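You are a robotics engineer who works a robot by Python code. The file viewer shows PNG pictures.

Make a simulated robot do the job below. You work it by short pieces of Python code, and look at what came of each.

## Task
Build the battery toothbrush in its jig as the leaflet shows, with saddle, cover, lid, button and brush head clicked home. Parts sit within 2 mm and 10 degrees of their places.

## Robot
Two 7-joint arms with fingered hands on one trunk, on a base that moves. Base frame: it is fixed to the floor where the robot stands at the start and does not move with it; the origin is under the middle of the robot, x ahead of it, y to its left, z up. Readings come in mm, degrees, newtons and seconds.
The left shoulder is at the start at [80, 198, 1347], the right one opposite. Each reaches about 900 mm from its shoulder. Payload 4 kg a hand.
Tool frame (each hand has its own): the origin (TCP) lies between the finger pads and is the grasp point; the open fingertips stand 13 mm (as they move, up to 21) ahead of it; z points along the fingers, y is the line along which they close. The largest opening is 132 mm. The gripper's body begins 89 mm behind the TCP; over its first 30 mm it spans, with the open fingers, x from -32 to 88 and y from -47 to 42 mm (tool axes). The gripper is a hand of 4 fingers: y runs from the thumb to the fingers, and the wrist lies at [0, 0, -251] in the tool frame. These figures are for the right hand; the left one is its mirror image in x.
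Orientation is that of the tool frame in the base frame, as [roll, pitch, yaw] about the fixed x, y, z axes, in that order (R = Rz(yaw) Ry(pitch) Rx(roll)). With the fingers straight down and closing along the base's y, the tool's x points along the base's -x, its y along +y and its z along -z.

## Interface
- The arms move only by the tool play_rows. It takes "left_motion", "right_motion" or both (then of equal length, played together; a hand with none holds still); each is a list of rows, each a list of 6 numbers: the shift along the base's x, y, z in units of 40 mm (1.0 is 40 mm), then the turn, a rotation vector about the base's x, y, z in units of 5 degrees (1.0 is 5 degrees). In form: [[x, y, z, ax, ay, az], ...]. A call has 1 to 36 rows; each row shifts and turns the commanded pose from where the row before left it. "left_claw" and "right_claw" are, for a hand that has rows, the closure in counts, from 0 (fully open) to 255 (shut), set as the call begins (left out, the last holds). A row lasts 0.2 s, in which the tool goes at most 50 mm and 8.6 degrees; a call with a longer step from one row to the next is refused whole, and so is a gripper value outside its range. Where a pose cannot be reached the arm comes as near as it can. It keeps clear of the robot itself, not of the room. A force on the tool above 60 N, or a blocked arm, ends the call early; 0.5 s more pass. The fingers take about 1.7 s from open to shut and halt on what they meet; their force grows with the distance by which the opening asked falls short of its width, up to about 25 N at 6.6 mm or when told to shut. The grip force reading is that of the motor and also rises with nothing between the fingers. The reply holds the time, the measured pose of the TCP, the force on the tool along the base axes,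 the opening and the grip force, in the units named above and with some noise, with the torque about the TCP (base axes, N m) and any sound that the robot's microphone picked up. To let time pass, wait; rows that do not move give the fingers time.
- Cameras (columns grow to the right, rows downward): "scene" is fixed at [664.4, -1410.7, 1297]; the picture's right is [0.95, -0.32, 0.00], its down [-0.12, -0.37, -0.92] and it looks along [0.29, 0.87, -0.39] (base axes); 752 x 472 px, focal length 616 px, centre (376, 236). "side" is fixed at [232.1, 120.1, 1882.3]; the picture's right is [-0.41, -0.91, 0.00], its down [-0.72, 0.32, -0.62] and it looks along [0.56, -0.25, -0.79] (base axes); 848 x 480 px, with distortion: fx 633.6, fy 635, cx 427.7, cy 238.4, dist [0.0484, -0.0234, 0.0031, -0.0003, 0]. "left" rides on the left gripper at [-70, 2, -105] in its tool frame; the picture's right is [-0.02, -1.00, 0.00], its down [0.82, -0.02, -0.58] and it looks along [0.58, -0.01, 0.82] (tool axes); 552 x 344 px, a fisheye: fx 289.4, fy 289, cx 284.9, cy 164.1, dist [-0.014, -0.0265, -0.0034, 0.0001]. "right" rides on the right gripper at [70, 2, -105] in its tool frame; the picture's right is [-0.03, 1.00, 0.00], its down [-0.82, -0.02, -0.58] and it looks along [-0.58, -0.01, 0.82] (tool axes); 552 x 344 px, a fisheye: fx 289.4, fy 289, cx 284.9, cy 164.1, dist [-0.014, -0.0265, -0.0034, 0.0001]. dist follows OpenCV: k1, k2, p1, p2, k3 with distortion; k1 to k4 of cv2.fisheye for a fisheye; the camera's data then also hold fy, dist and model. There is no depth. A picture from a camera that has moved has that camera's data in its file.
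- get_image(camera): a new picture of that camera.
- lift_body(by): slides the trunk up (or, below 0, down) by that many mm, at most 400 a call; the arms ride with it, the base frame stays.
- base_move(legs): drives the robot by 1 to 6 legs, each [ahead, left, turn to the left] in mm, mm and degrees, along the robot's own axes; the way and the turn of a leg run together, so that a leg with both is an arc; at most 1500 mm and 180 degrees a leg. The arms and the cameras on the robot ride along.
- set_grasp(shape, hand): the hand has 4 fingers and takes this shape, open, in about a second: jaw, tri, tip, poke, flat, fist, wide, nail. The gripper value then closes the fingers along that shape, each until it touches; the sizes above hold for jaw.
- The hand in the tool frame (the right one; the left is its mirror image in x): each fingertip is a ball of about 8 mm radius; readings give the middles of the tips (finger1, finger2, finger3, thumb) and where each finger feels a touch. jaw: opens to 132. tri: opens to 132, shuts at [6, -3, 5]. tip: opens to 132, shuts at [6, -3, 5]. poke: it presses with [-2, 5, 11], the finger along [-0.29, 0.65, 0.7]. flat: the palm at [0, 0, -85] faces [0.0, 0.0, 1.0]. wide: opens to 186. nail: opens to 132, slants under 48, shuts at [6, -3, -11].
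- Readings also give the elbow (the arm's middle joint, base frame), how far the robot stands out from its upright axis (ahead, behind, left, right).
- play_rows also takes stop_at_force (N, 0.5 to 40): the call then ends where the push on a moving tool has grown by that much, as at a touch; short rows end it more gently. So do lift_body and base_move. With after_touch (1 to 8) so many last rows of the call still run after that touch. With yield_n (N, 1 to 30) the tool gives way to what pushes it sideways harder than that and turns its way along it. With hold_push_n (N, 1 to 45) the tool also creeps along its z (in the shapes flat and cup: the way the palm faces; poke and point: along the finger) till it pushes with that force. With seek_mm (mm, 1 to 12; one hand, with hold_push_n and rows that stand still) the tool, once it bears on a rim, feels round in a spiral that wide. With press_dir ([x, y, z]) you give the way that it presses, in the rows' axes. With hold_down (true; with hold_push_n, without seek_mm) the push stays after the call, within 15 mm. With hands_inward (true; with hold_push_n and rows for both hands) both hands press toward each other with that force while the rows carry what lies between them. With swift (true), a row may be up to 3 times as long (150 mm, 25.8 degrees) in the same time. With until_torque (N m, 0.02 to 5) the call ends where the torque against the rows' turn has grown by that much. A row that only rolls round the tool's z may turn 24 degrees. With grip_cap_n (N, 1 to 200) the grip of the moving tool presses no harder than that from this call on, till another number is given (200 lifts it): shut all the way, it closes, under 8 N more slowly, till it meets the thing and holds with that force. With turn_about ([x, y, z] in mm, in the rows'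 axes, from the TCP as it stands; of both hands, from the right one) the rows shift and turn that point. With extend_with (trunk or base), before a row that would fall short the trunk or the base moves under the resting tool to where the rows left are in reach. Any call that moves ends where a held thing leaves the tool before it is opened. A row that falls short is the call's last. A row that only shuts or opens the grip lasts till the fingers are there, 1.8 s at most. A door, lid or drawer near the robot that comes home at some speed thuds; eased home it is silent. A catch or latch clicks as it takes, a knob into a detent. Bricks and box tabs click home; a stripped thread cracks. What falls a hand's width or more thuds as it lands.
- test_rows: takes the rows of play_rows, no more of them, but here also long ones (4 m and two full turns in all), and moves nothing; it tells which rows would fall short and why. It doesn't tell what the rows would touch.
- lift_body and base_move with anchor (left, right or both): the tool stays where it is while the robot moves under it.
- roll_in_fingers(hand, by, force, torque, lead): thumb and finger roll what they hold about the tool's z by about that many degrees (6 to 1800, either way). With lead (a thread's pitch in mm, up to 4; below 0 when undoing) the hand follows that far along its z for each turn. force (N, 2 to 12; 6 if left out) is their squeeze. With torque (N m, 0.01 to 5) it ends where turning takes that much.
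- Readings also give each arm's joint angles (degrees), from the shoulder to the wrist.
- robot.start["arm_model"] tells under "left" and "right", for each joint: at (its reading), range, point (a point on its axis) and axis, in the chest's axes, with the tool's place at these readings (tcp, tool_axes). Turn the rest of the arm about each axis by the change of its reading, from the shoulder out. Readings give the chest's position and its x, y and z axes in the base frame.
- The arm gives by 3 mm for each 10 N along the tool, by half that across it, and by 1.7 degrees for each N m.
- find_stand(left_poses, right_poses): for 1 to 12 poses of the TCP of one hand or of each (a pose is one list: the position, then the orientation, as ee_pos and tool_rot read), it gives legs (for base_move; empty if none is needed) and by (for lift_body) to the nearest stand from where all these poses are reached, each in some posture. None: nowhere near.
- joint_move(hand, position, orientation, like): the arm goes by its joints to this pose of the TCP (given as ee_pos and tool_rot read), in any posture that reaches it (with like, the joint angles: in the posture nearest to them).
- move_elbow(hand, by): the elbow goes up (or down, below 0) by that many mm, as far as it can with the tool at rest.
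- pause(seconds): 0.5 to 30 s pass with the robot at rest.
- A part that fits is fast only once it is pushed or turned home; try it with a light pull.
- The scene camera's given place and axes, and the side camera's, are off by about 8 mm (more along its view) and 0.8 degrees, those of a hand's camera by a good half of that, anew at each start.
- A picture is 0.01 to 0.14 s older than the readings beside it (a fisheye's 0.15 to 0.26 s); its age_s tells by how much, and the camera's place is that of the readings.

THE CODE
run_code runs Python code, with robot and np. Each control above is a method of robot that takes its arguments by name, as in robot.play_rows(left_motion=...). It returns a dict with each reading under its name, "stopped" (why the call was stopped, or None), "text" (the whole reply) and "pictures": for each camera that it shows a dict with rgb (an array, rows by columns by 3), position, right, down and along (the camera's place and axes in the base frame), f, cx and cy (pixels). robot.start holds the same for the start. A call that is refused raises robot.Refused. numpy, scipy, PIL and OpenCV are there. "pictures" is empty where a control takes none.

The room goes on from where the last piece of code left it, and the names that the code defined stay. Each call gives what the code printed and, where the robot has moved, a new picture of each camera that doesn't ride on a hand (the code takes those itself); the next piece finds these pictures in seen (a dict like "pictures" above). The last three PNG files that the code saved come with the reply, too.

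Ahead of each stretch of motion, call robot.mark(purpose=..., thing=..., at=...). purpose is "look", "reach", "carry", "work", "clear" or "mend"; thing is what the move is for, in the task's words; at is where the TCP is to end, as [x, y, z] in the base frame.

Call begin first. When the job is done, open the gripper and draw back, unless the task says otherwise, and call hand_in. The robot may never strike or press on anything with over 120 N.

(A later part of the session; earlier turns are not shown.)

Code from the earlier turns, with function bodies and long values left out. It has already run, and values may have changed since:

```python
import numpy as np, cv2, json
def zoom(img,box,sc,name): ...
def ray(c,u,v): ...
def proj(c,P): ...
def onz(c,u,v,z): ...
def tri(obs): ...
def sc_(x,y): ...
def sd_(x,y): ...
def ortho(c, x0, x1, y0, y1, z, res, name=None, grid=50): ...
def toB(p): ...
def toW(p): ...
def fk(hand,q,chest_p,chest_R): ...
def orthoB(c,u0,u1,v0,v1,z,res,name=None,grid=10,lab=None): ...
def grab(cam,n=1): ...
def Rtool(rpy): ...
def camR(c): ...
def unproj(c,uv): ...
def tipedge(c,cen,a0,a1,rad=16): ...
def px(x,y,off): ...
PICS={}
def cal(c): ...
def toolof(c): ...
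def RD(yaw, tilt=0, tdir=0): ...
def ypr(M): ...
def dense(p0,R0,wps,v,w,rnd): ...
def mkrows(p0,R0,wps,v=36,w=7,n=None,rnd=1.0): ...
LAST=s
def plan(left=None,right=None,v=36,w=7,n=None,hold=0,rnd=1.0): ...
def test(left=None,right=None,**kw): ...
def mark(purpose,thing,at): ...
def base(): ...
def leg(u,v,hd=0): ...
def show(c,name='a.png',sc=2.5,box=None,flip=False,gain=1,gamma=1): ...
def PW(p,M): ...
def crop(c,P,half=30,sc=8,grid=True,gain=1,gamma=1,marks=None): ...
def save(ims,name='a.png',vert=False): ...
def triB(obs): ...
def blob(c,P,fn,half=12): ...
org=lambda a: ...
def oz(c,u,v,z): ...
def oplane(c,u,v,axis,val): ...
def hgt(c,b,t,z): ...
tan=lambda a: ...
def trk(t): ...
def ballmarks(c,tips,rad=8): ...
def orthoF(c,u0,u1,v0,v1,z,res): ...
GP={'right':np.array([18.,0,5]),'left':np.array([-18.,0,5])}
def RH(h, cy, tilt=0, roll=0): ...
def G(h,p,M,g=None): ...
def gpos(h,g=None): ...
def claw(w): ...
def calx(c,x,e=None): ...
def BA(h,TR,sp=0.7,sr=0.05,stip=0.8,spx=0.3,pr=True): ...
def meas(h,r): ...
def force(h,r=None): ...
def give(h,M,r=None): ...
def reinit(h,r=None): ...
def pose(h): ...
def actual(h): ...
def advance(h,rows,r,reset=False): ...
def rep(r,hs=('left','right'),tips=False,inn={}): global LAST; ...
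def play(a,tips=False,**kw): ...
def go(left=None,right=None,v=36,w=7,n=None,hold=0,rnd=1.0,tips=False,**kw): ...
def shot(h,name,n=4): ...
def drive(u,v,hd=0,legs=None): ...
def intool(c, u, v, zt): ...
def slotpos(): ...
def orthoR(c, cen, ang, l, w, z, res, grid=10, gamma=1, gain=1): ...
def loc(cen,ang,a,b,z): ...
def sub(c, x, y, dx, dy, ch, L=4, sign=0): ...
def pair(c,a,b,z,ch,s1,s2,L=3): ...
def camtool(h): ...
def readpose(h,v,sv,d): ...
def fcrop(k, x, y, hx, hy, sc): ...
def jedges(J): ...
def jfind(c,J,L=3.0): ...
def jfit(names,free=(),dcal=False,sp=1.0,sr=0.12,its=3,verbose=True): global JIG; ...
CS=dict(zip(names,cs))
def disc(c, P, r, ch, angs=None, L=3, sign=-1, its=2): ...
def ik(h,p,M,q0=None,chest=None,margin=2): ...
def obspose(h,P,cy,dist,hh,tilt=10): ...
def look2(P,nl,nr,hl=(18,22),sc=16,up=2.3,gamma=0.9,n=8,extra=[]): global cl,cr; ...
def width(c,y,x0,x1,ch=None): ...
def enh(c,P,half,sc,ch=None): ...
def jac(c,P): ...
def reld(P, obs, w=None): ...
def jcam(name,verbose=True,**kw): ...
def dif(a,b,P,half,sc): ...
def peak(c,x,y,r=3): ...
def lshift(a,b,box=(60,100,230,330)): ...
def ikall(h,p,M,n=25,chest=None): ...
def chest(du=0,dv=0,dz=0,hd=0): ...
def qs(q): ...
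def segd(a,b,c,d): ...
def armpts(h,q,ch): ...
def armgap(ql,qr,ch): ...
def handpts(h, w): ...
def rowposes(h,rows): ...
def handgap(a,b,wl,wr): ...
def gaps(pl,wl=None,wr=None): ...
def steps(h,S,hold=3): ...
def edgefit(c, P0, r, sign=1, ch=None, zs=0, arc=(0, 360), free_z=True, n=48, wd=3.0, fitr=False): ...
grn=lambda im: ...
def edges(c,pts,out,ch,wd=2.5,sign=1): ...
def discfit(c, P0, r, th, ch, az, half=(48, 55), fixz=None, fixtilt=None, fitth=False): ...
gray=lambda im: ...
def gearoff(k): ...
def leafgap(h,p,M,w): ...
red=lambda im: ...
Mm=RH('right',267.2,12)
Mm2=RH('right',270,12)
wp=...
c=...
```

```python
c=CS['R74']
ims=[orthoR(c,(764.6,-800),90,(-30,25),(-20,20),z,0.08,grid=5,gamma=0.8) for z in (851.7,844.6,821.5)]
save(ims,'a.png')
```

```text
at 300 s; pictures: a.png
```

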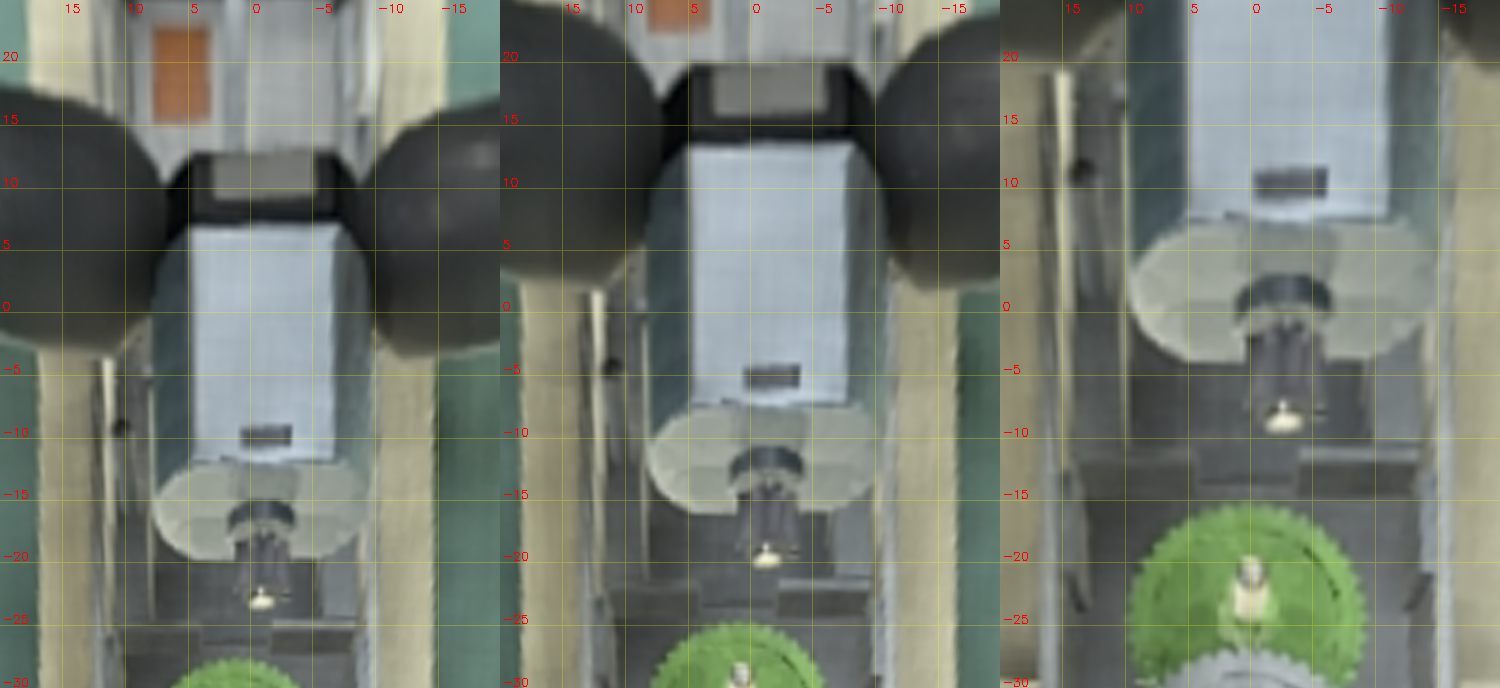

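```python
mark('carry','motor',(763.6,-787.6,831.2))
play(steps('right',[[-1.0,1.5,-5],[-0.45,0.5,-5],[0,0,-3.5],[0,0,-2],[0,0,-1.2]],3),stop_at_force=3,tips=True)
shot('right','R75',4); c=jcam('R75')
g=c['tool'][0]+c['tool'][1]@GP['right'];print(g,ypr(c['tool'][1]))
ims=[orthoR(c,(764.6,-800),90,(-30,25),(-20,20),z,0.08,grid=5,gamma=0.8) for z in (g[2]+3.5,g[2]-3.6,821.5)]
save(ims,'a.png')
```

```text
t 301.7 stopped None []
  right G [ 763.48 -787.82  831.12] ypr [-90.3  -0.   11.9] inn [-0.4, -0.7, -0.1] F [ 0.4 -0.2  0.1] T [ 0.01 -0.03 -0.02] w 6.5 g 6.2 q [-26 -21  49  85 140 136 -21] touch [[18.0, 9.5, -10.6], None, None, [18.3, -8.3, -11.2]]
   tips [[18.3, 15.5, -11.1], [-18.7, 5.8, -11.0], [-18.3, -6.1, -11.0], [18.3, -15.2, -10.8]]
R75 n 17 rms 0.39 dp [ 0.93 -0.27  0.01] dr [-0.03 -0.   -0.03]
[ 764.45 -788.14  831.09] [-90.34   0.01  11.88]
at 302 s; pictures: scene, side, a.png
```

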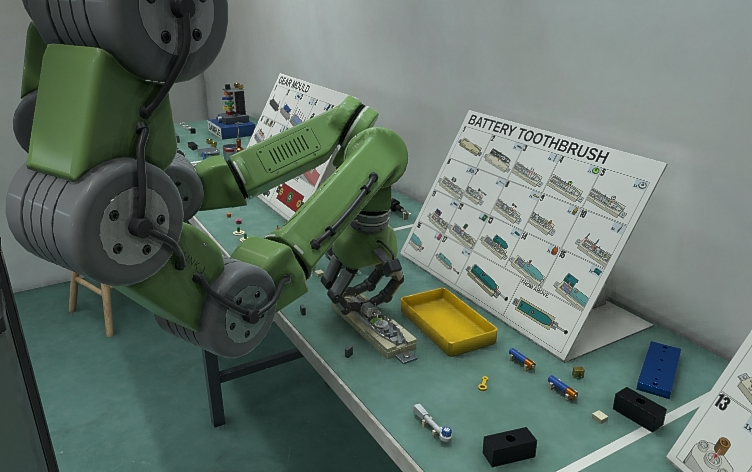

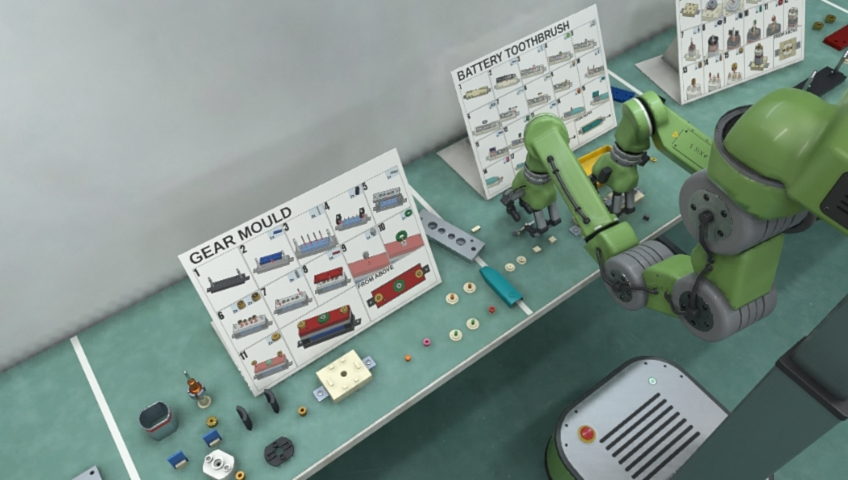

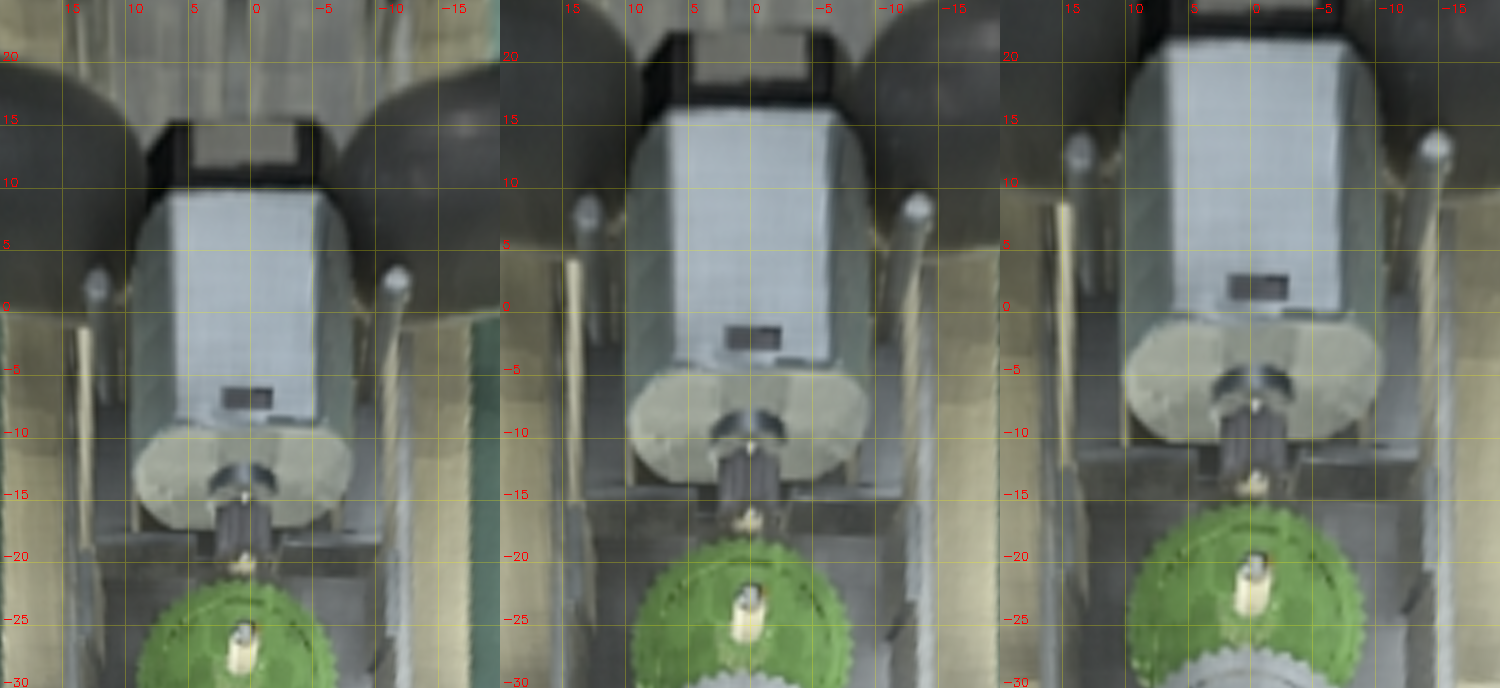

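```python
play(steps('right',[[0,-0.5,-0.5]],0),stop_at_force=2)
mark('clear','motor',(763.5,-788.3,830.6))
play(steps('right',[],2),right_claw=claw(23),tips=True)
shot('right','R76',4); c=jcam('R76')
ims=[orthoR(c,(764.6,-800),90,(-30,25),(-20,20),z,0.08,grid=5,gamma=0.8) for z in (829,822,821.5)]
save(ims[:2]+[crop(c,(764.6,-800,825),(50,68),5)[:688] if False else ims[2]],'a.png')
save([cv2.resize(c['rgb'],None,fx=2.6,fy=2.6,interpolation=cv2.INTER_CUBIC)],'b.png')
```

```text
t 302.2 stopped None []
  right G [ 763.29 -788.35  830.63] ypr [-90.3   0.   11.9] inn [-0.7, -0.1, 0.0] F [ 0.1 -0.2  0.7] T [-0.02 -0.01 -0.03] w 6.5 g 5.9 q [-26 -21  49  85 140 136 -21] touch [[18.1, 10.3, -11.3], None, None, [17.5, -8.8, -11.5]]
t 303.9 stopped None []
  right G [ 763.29 -788.35  830.63] ypr [-90.3   0.   11.9] inn [-0.0, -0.2, 0.4] F [ 0.2 -0.2  0.7] T [-0.04 -0.02  0.04] w 24.6 g 0.1 q [-26 -21  49  85 140 136 -21] touch [[23.4, 15.3, -3.6], None, None, [21.8, -15.6, -3.6]]
   tips [[17.6, 21.0, -9.2], [-17.2, 18.9, -11.9], [-18.4, -19.1, -11.3], [17.5, -21.5, -9.8]]
R76 n 19 rms 0.21 dp [ 0.81 -0.25  0.54] dr [-0.04 -0.09 -0.02]
at 304 s; pictures: scene, side, a.png, b.png
```

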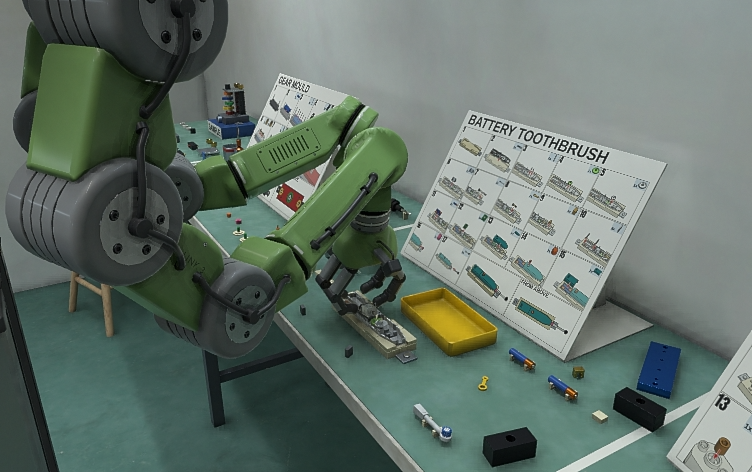

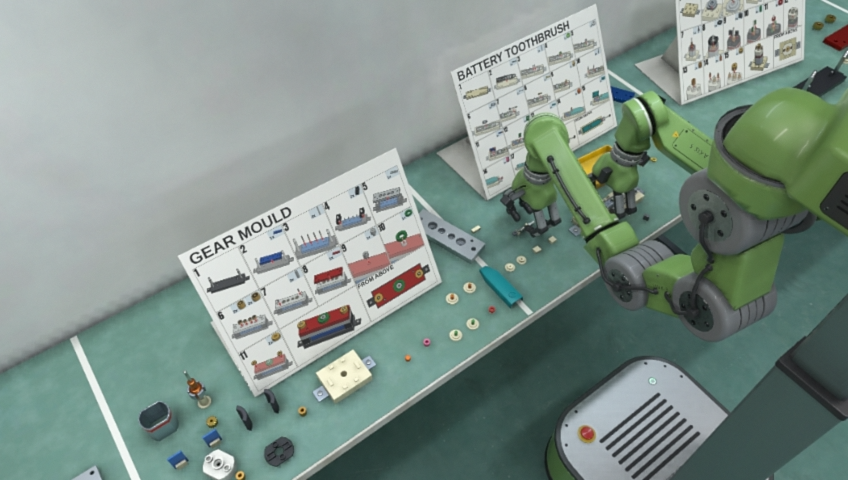

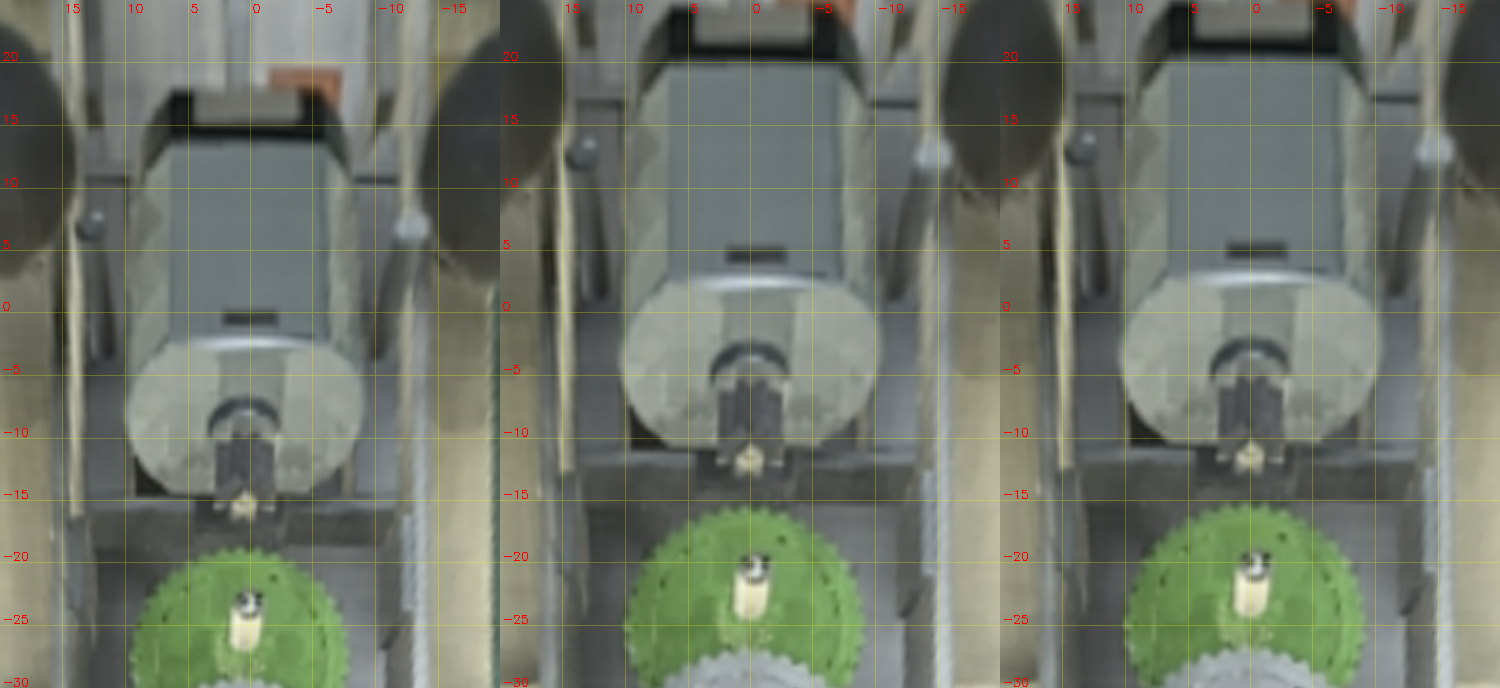

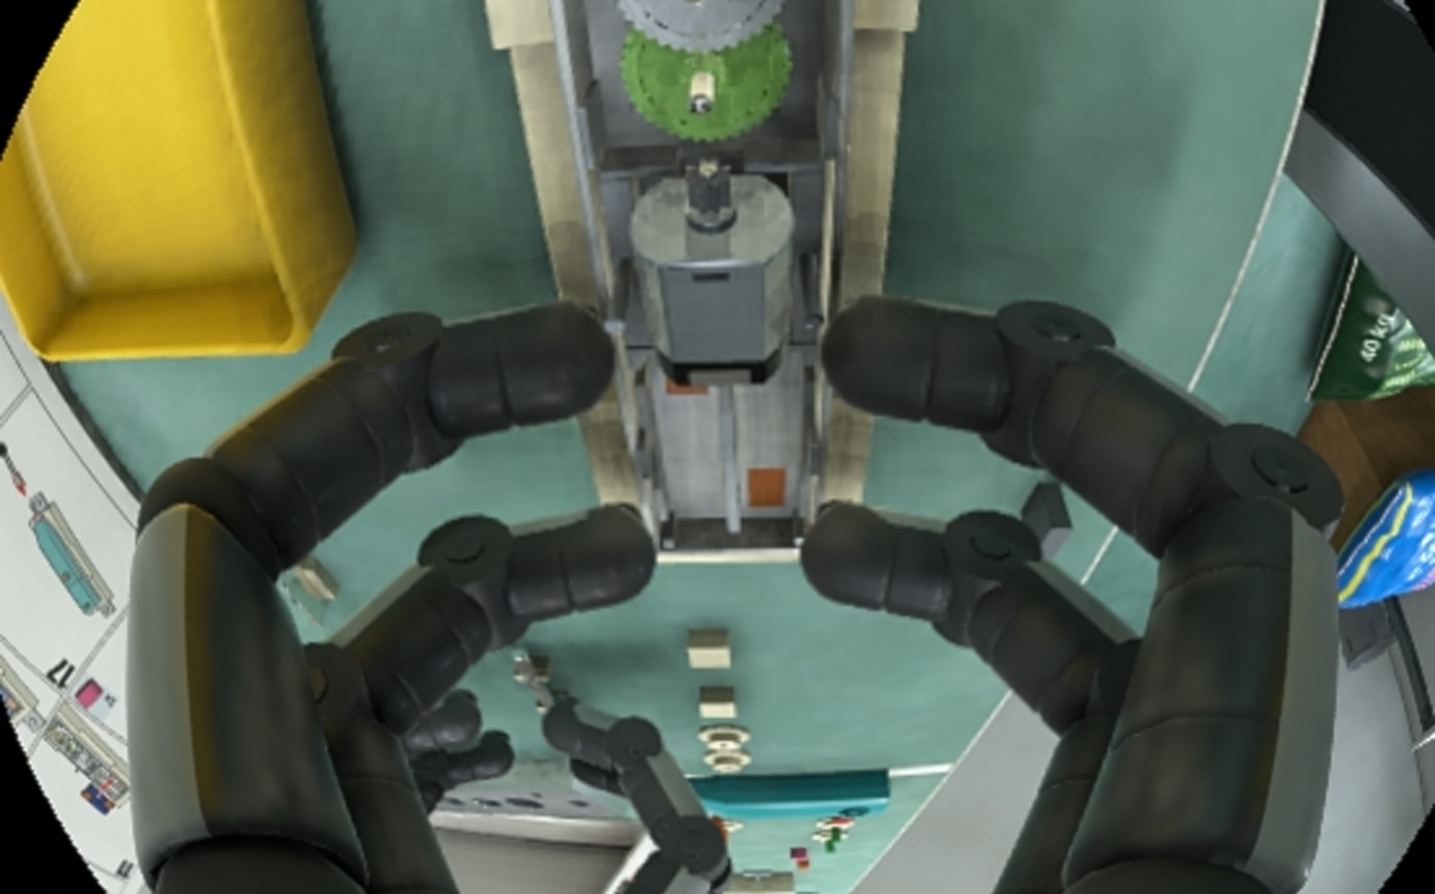

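```python
mark('mend','motor',(763.5,-809.8,846))
go(right=[G('right',(763.4,-788.4,849),Mm2)],v=12)
go(right=[G('right',(763.5,-805,849.5),Mm2),G('right',(763.5,-809.8,846.5),Mm2)],v=10,hold=3,right_claw=claw(1.5),tips=True)
shot('right','R77',4); c=jcam('R77')
g=c['tool'][0]+c['tool'][1]@GP['right'];print(g,ypr(c['tool'][1]))
save([cv2.resize(c['rgb'],None,fx=2.6,fy=2.6,interpolation=cv2.INTER_CUBIC)],'b.png')
```

```text
t 305.0 stopped None []
  right G [ 763.28 -788.18  849.01] ypr [-90.  -0.  12.] inn [-0.6, 0.9, -0.0] F [-0.   0.3  0.4] T [-0.03 -0.    0.  ] w 21.8 g 0.0 q [-26 -22  52  84 137 141 -24] touch None
t 306.6 stopped None []
  right G [ 763.43 -809.79  846.65] ypr [-90.  -0.  12.] inn [-0.4, 0.0, 0.7] F [0.2 0.2 0.1] T [-0.   -0.02  0.04] w 0.0 g 5.4 q [-22 -24  53  86 137 141 -28] touch None
   tips [[17.4, 5.3, -10.4], [-18.3, 5.7, -9.6], [-18.0, -6.4, -9.5], [18.2, -6.9, -10.6]]
R77 n 32 rms 0.3 dp [ 0.93 -0.44  0.05] dr [-0.06 -0.09  0.2 ]
[ 764.25 -810.29  846.63] [-89.75   0.02  11.9 ]
at 307 s; pictures: scene, side, b.png
```

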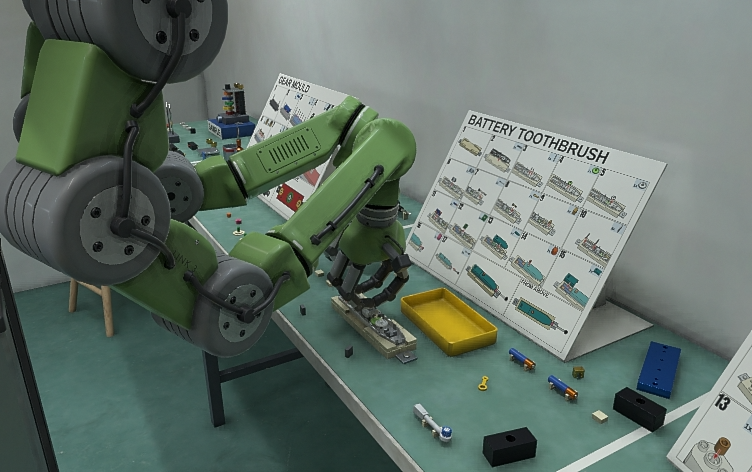

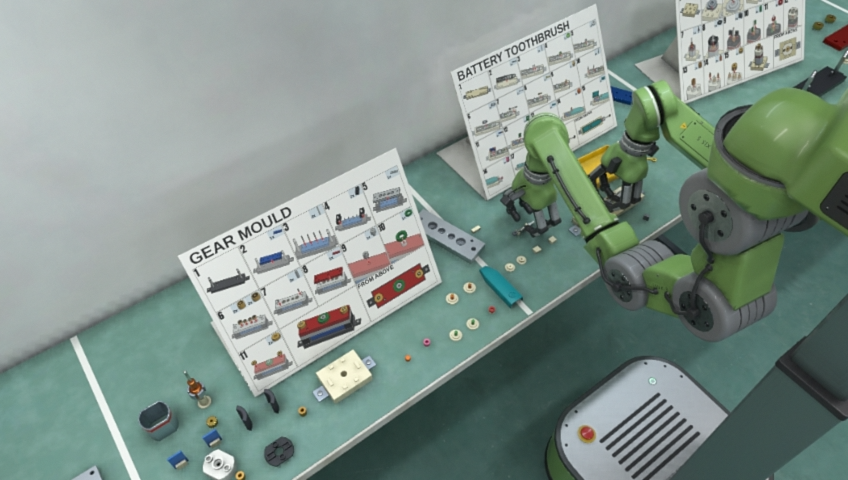

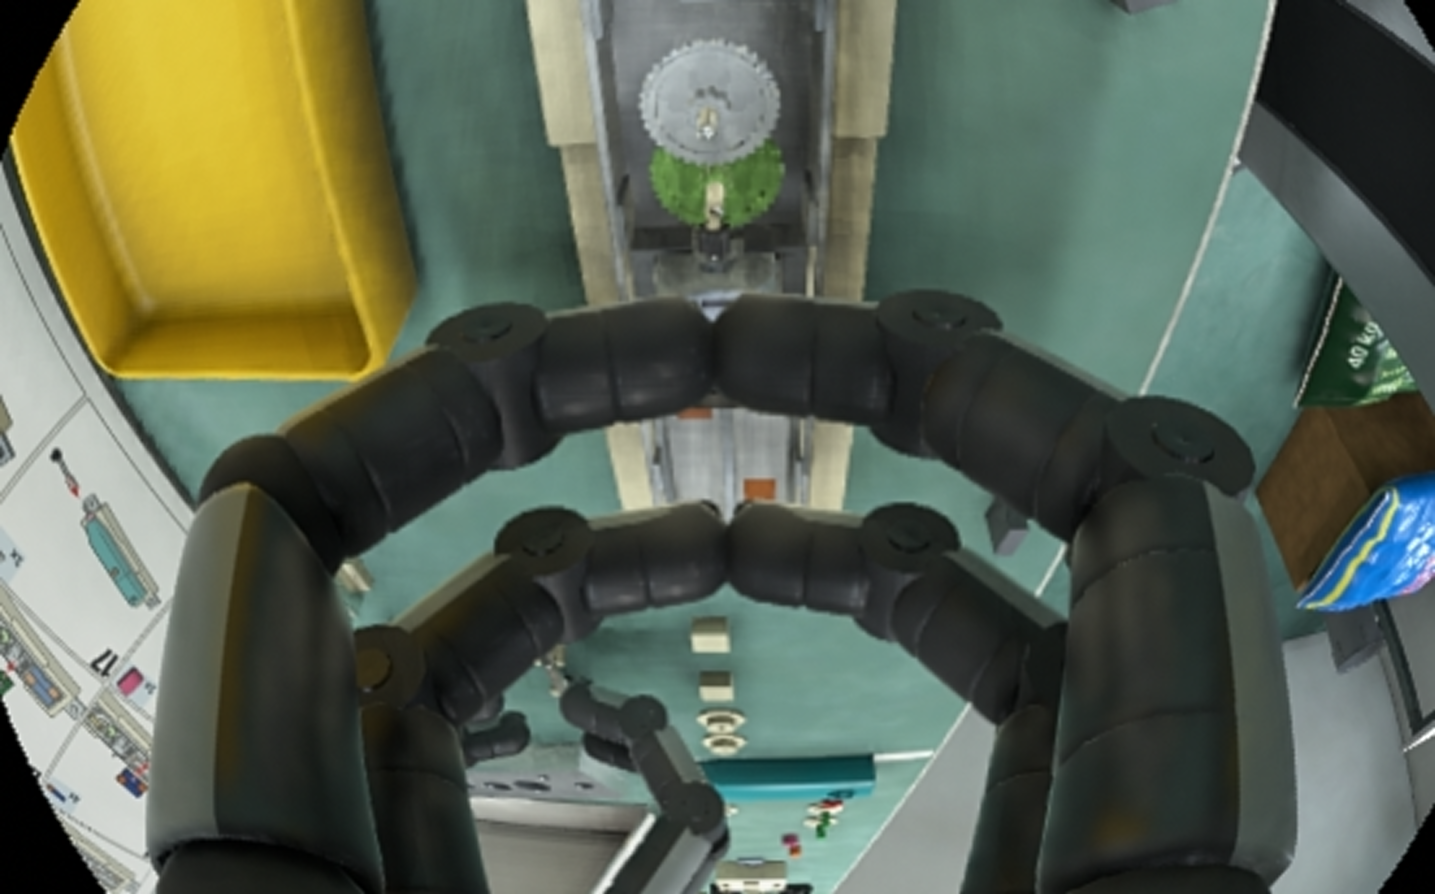

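```python
c=CS['R77']
mk=[([(764.6+a,-809.6,829) for a in (-5.6,0,5.6)],(255,0,0)),([(764.6+a,-806,835) for a in (-5.6,0,5.6)],(0,255,255)),([(764.6,-817.5,822)],(255,0,0)),([(764.6,-815.6,830.4)],(0,255,255))]
save([crop(c,(764.6,-815,825),(40,36),11,gamma=0.7),crop(c,(764.6,-815,825),(40,36),11,gamma=0.7,marks=mk)],'a.png')
```

```text
crop origin 236 55 scale 11
crop origin 236 55 scale 11
at 307 s; pictures: a.png
```

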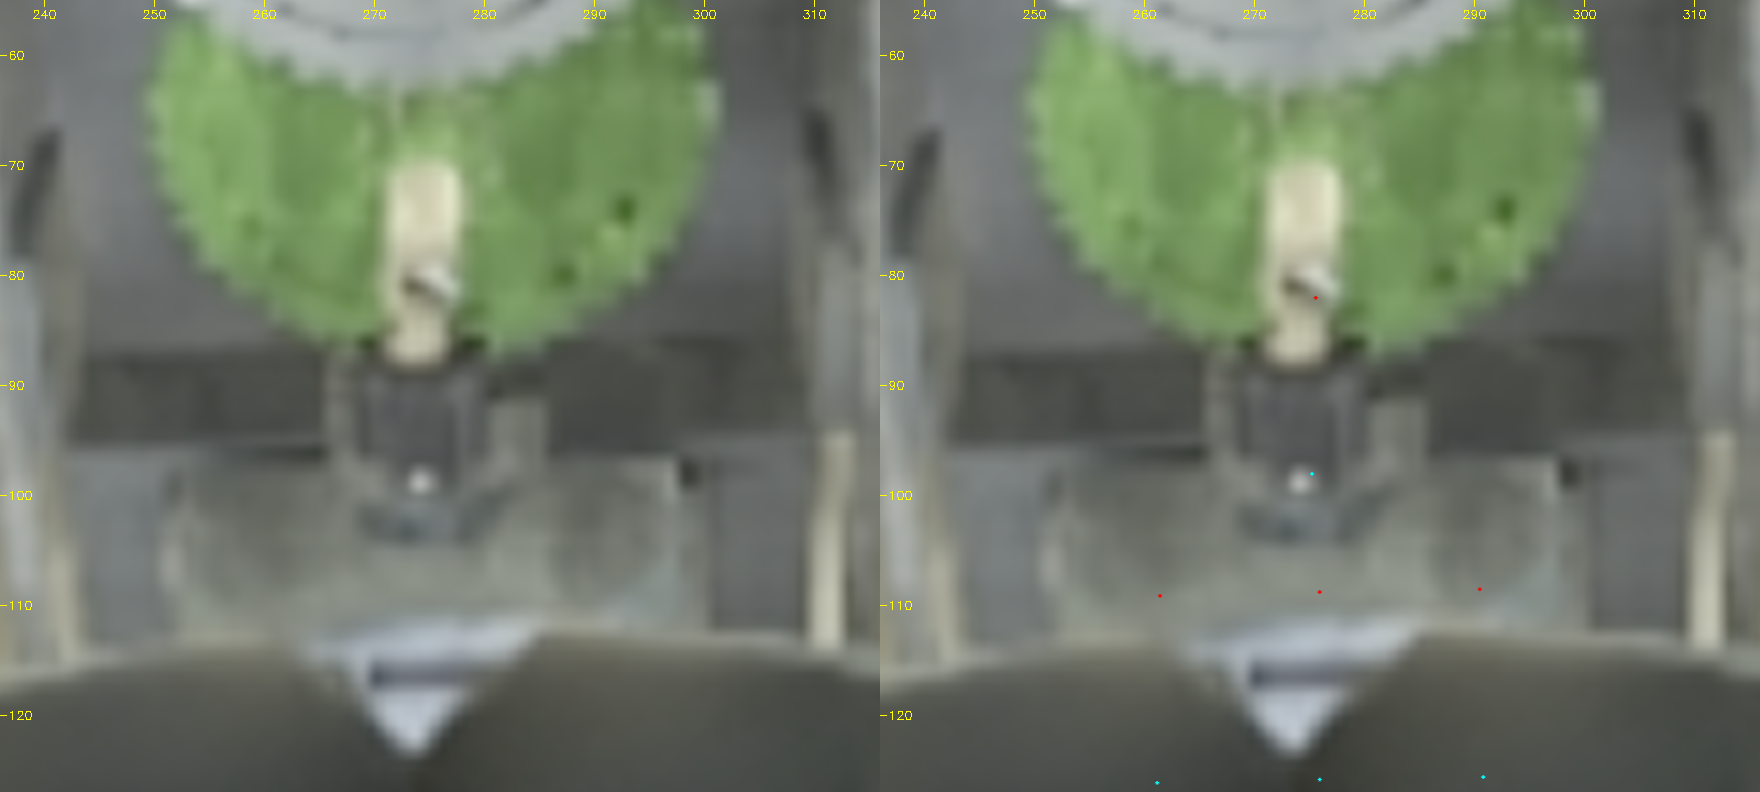

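```python
mark('work','motor',(763.5,-809,836.5))
play(steps('right',[[0.2,0.8,-4],[0,0,-2]]+[[0,0,-0.8]]*7,2),stop_at_force=2.5,tips=True)
shot('right','R78',4); c=jcam('R78')
g=c['tool'][0]+c['tool'][1]@GP['right'];print(g,ypr(c['tool'][1]))
mk=[([(764.6+a,-809.6,829) for a in (-5.6,0,5.6)],(255,0,0)),([(764.6,-817.5,822)],(255,0,0))]
save([crop(c,(764.6,-815,825),(40,36),11,gamma=0.7,marks=mk)],'a.png')
```

```text
t 308.7 stopped stopped in row 8 (right hand): the force on the tool changed by as much as was asked; the commanded pose now lies on the row's line, as far along as the tool got ["stopped in row 8 (right hand): the force on the tool changed by as much as was asked; the commanded pose now lies on the row's line, as far along as the tool got"]
  right G [ 764.24 -808.55  839.22] ypr [-89.8  -0.1  11.8] inn ([0.5, 0.4, 4.1], 'reset') F [0.1 0.2 1.4] T [-0.01  0.03  0.  ] w 0.0 g 6.5 q [-22 -24  52  86 138 139 -27] touch None
   tips [[18.7, 3.6, -10.9], [-18.3, 5.7, -9.6], [-18.0, -6.4, -9.5], [18.2, -6.9, -10.6]]
R78 n 34 rms 0.28 dp [1.17 0.09 0.07] dr [-0.07  0.19 -0.01]
[ 765.17 -808.55  839.2 ] [-89.86  -0.32  11.74]
crop origin 237 63 scale 11
at 309 s; pictures: scene, side, a.png
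```

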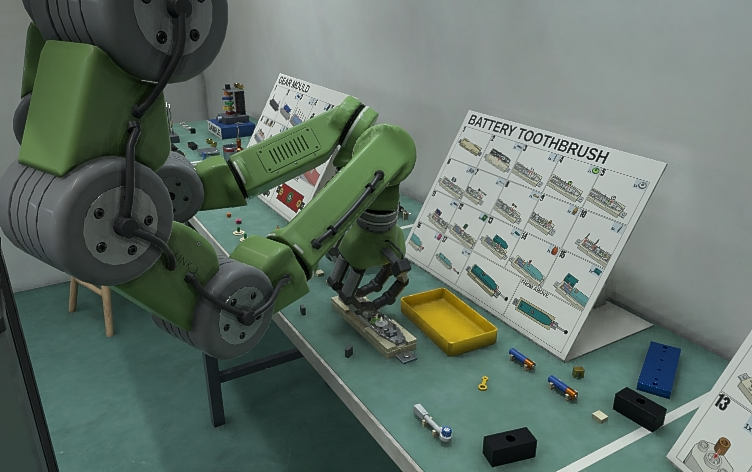

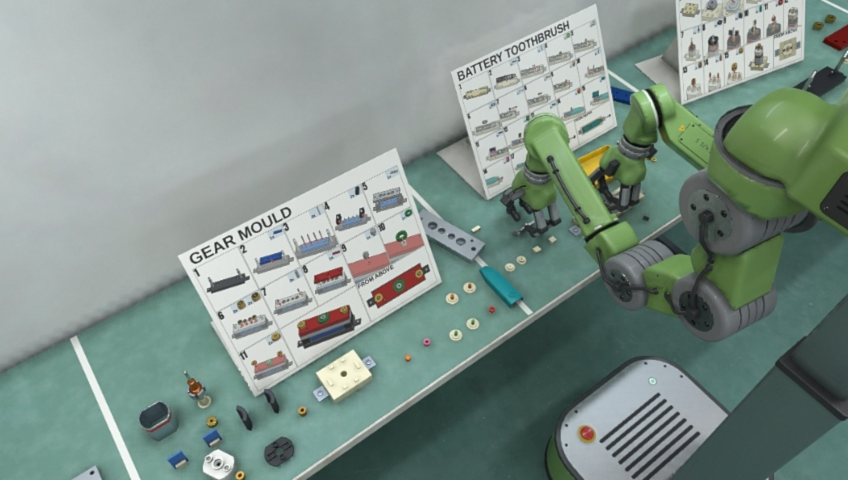

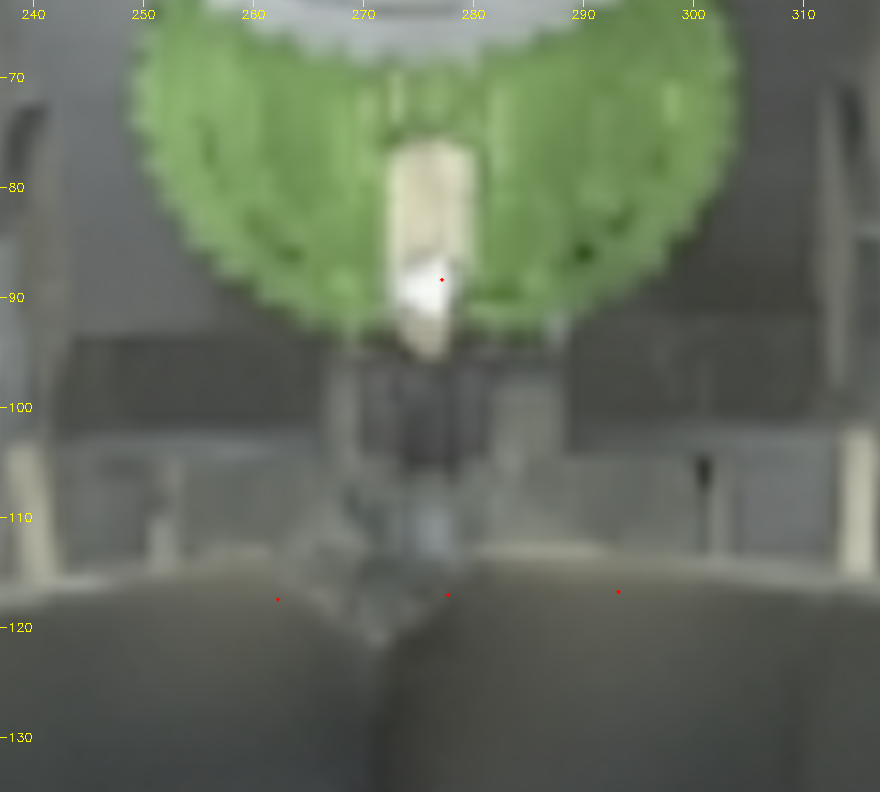

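```python
reinit('right',LAST)
mark('clear','motor',(763.8,-812,858))
go(right=[G('right',(764.0,-808.8,848),Mm2),G('right',(763.8,-812,858),Mm2)],v=10,hold=0)
play(steps('right',[[0,-1,2]],3),right_claw=claw(22))
shot('right','R79',6); c=jcam('R79')
save([cv2.resize(c['rgb'],None,fx=2.6,fy=2.6,interpolation=cv2.INTER_CUBIC)],'b.png')
ims=[orthoR(c,(764.6,-800),90,(-30,25),(-20,20),z,0.08,grid=5,gamma=0.8) for z in (831,829,821.5)]
save(ims,'a.png')
```

```text
t 309.5 stopped None []
  right G [ 763.57 -811.99  858.07] ypr [-90.1   0.2  12.2] inn [-0.3, 0.1, 0.3] F [-0.1  0.3  0.4] T [-0.04 -0.01  0.02] w 0.0 g 6.2 q [-22 -26  55  86 136 143 -29] touch None
t 310.6 stopped None []
  right G [ 763.33 -813.54  859.67] ypr [-90.2   0.1  12.2] inn [-0.7, -1.6, -1.1] F [0.  0.3 0.1] T [-0.03  0.01  0.02] w 20.3 g 0.0 q [-21 -26  56  86 135 144 -30] touch None
R79 n 42 rms 0.27 dp [ 0.8  -0.8  -0.48] dr [-0.03  0.01 -0.11]
at 311 s; pictures: scene, side, b.png, a.png
```

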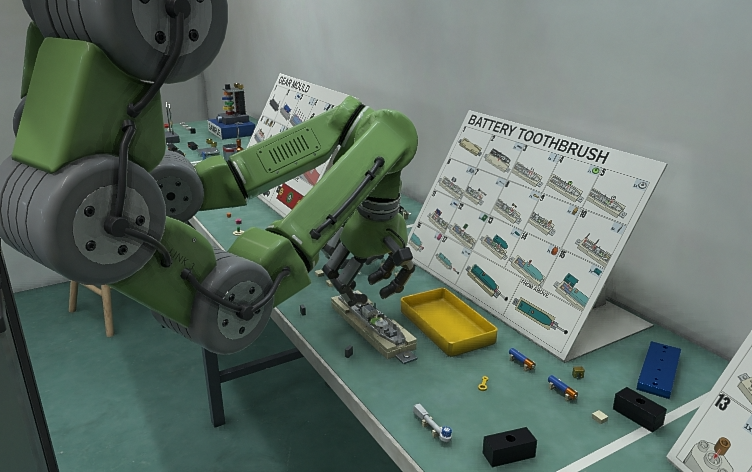

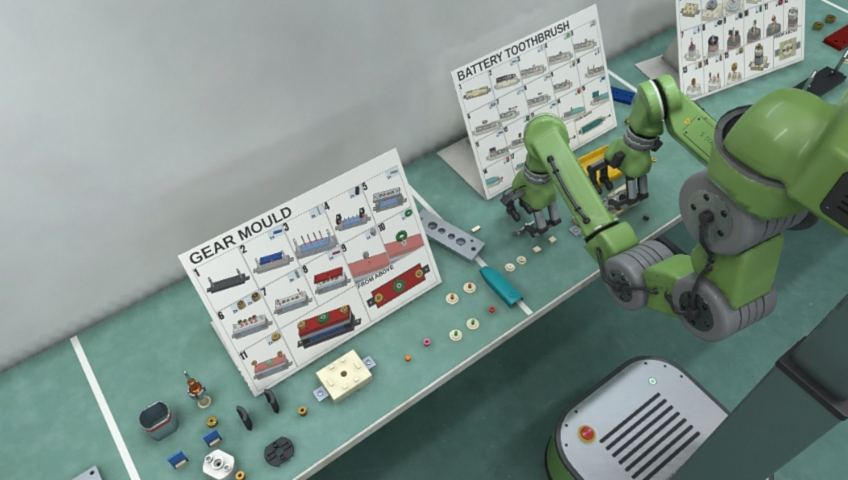

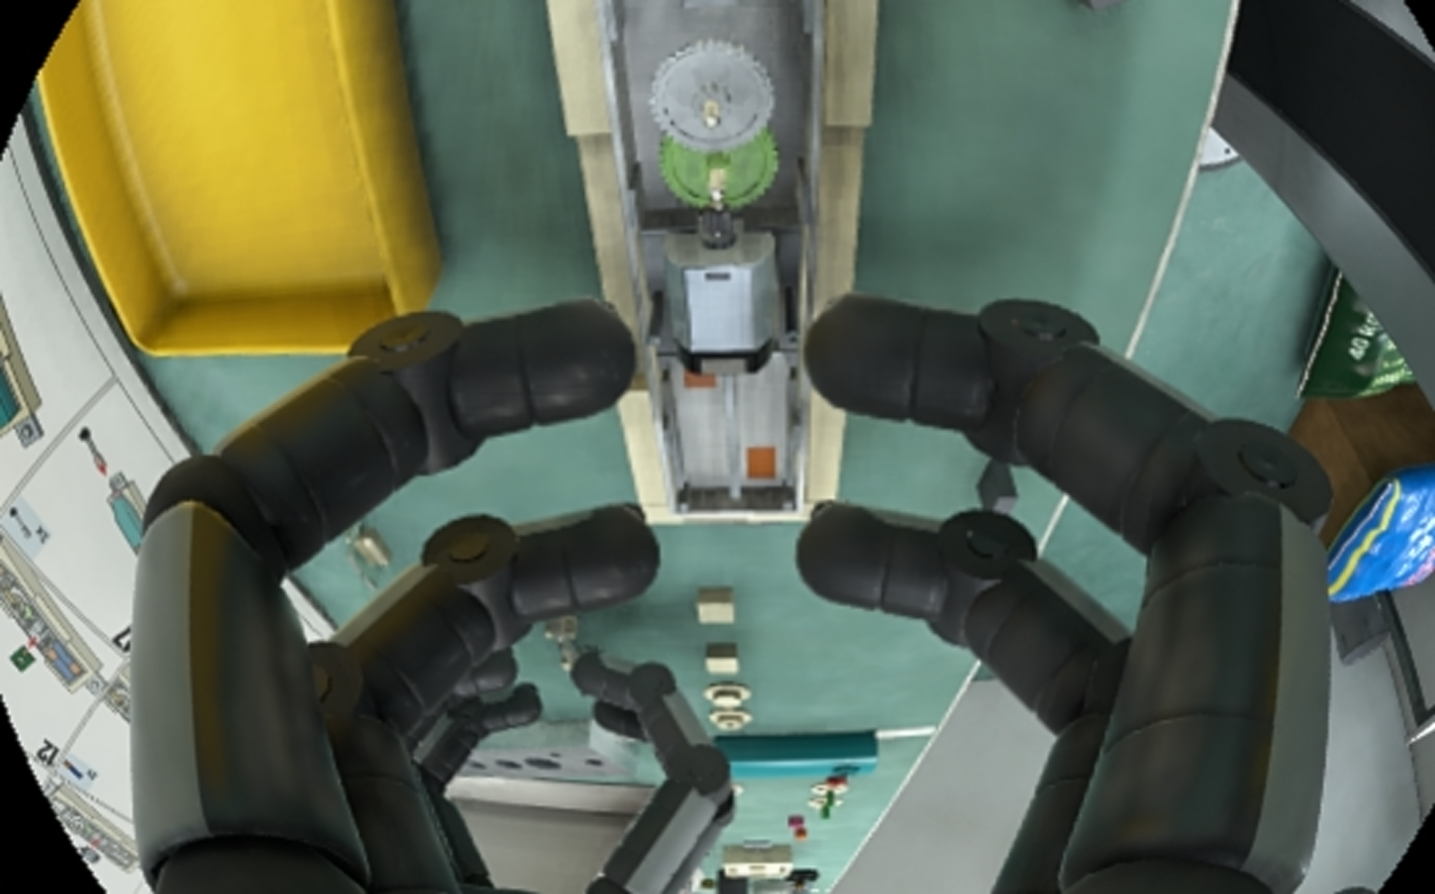

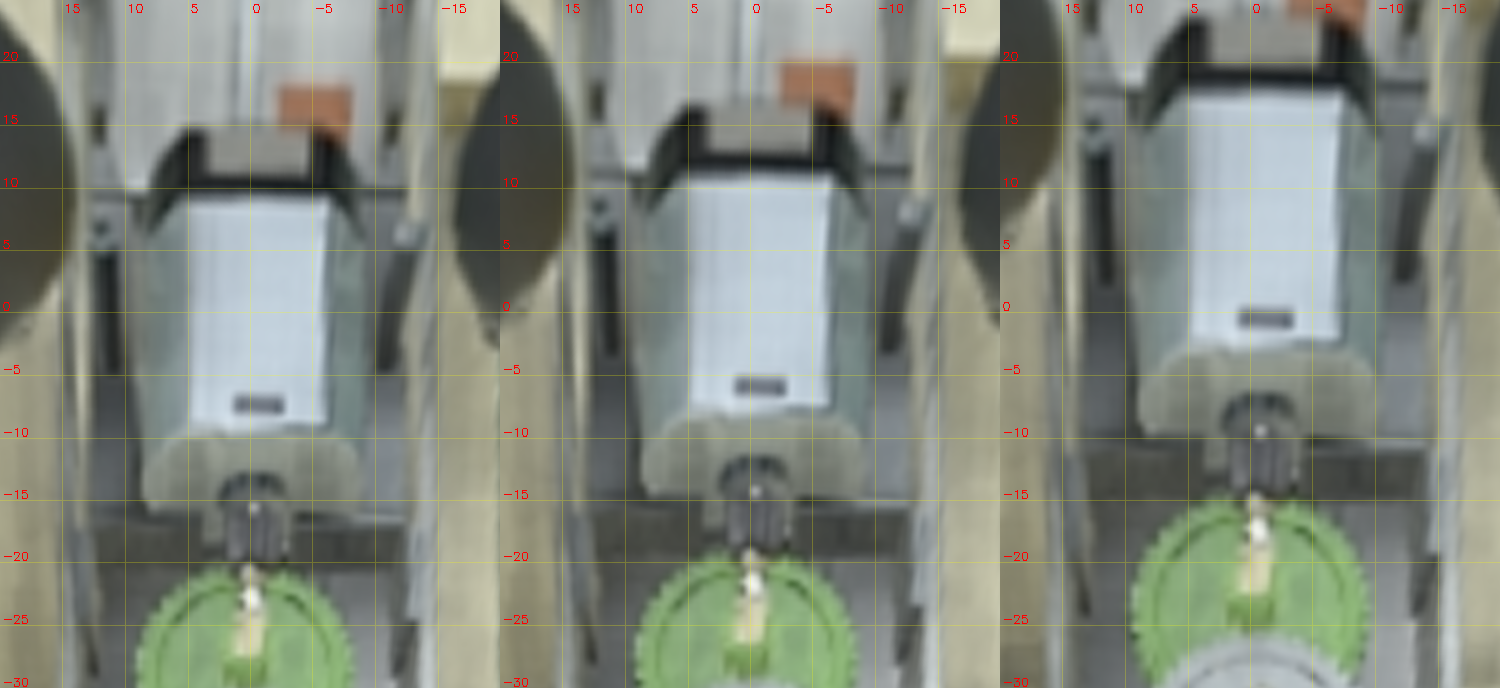

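```python
ims=[]
for k in ('R72','R73','R55','R56'):
    c=cal(PICS[k]); print(k,toB(c['position']).round(1))
    ims.append(orthoR(c,(820,-1003),0,(-20,20),(-20,20),802.5,0.09,grid=5,gamma=0.9))
save(ims,'a.png')
save([crop(cal(PICS['R73']),(820,-1003,802),(34,36),12),crop(cal(PICS['R55']),(820,-1003,802),(34,36),12)],'b.png')
```

```text
R72 [  757.2 -1058.6   882.8]
R73 [  757.3 -1055.6   882.5]
R55 [  758.3 -1059.6   906.2]
R56 [  758.3 -1059.6   906.2]
crop origin 95 73 scale 12
crop origin 117 46 scale 12
at 311 s; pictures: a.png, b.png
```

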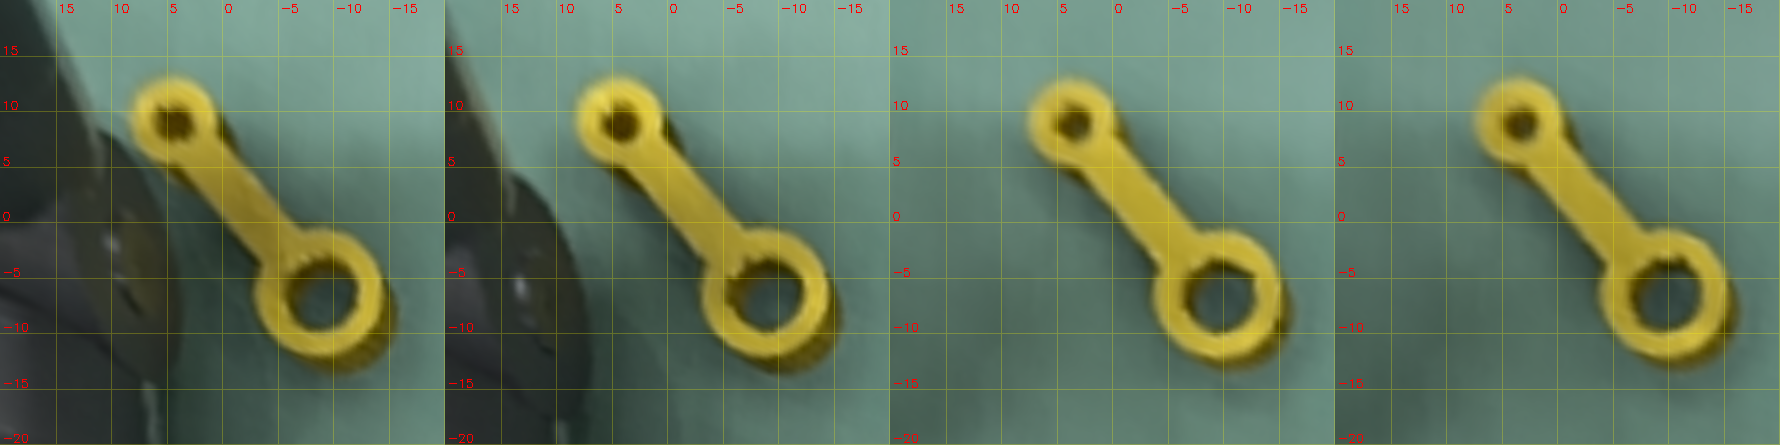

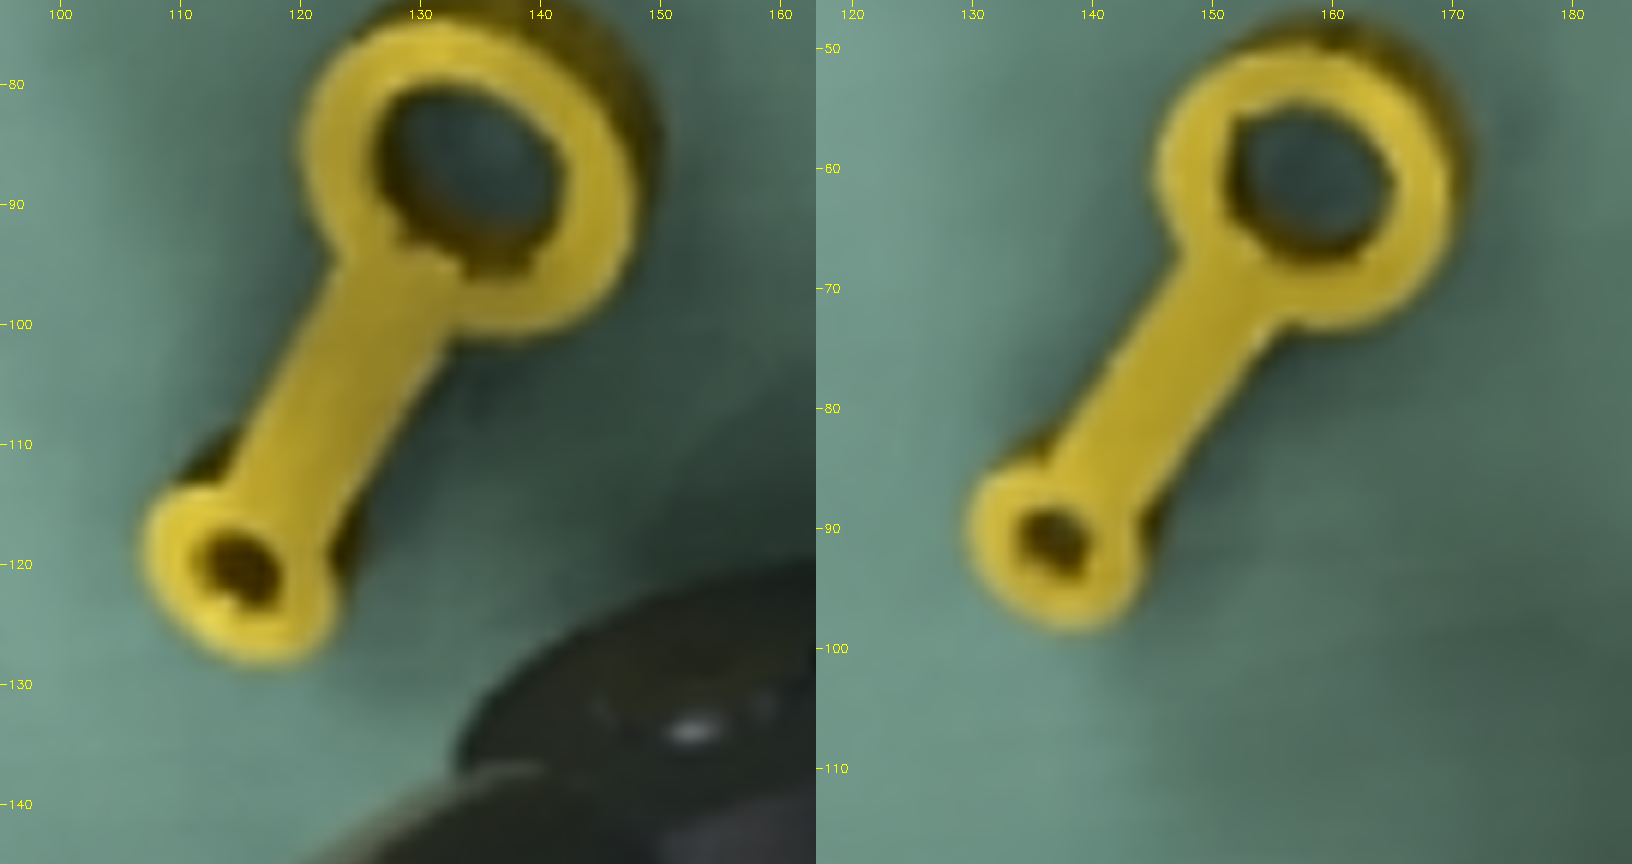

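```python
s=grab('side',4); s2=cal(s) if False else s
ims=[orthoB(cal(PICS['R79']),780,960,-1000,-760,830,0.3),orthoB(cal(PICS['R73']),780,960,-1000,-760,830,0.3)]
save(ims,'a.png')
save([orthoB(CS['L75'],780,960,-1000,-760,830,0.3),orthoB(CS['R66'],780,960,-1000,-760,830,0.3)],'b.png')
```

```text
at 311 s; pictures: a.png, b.png
```

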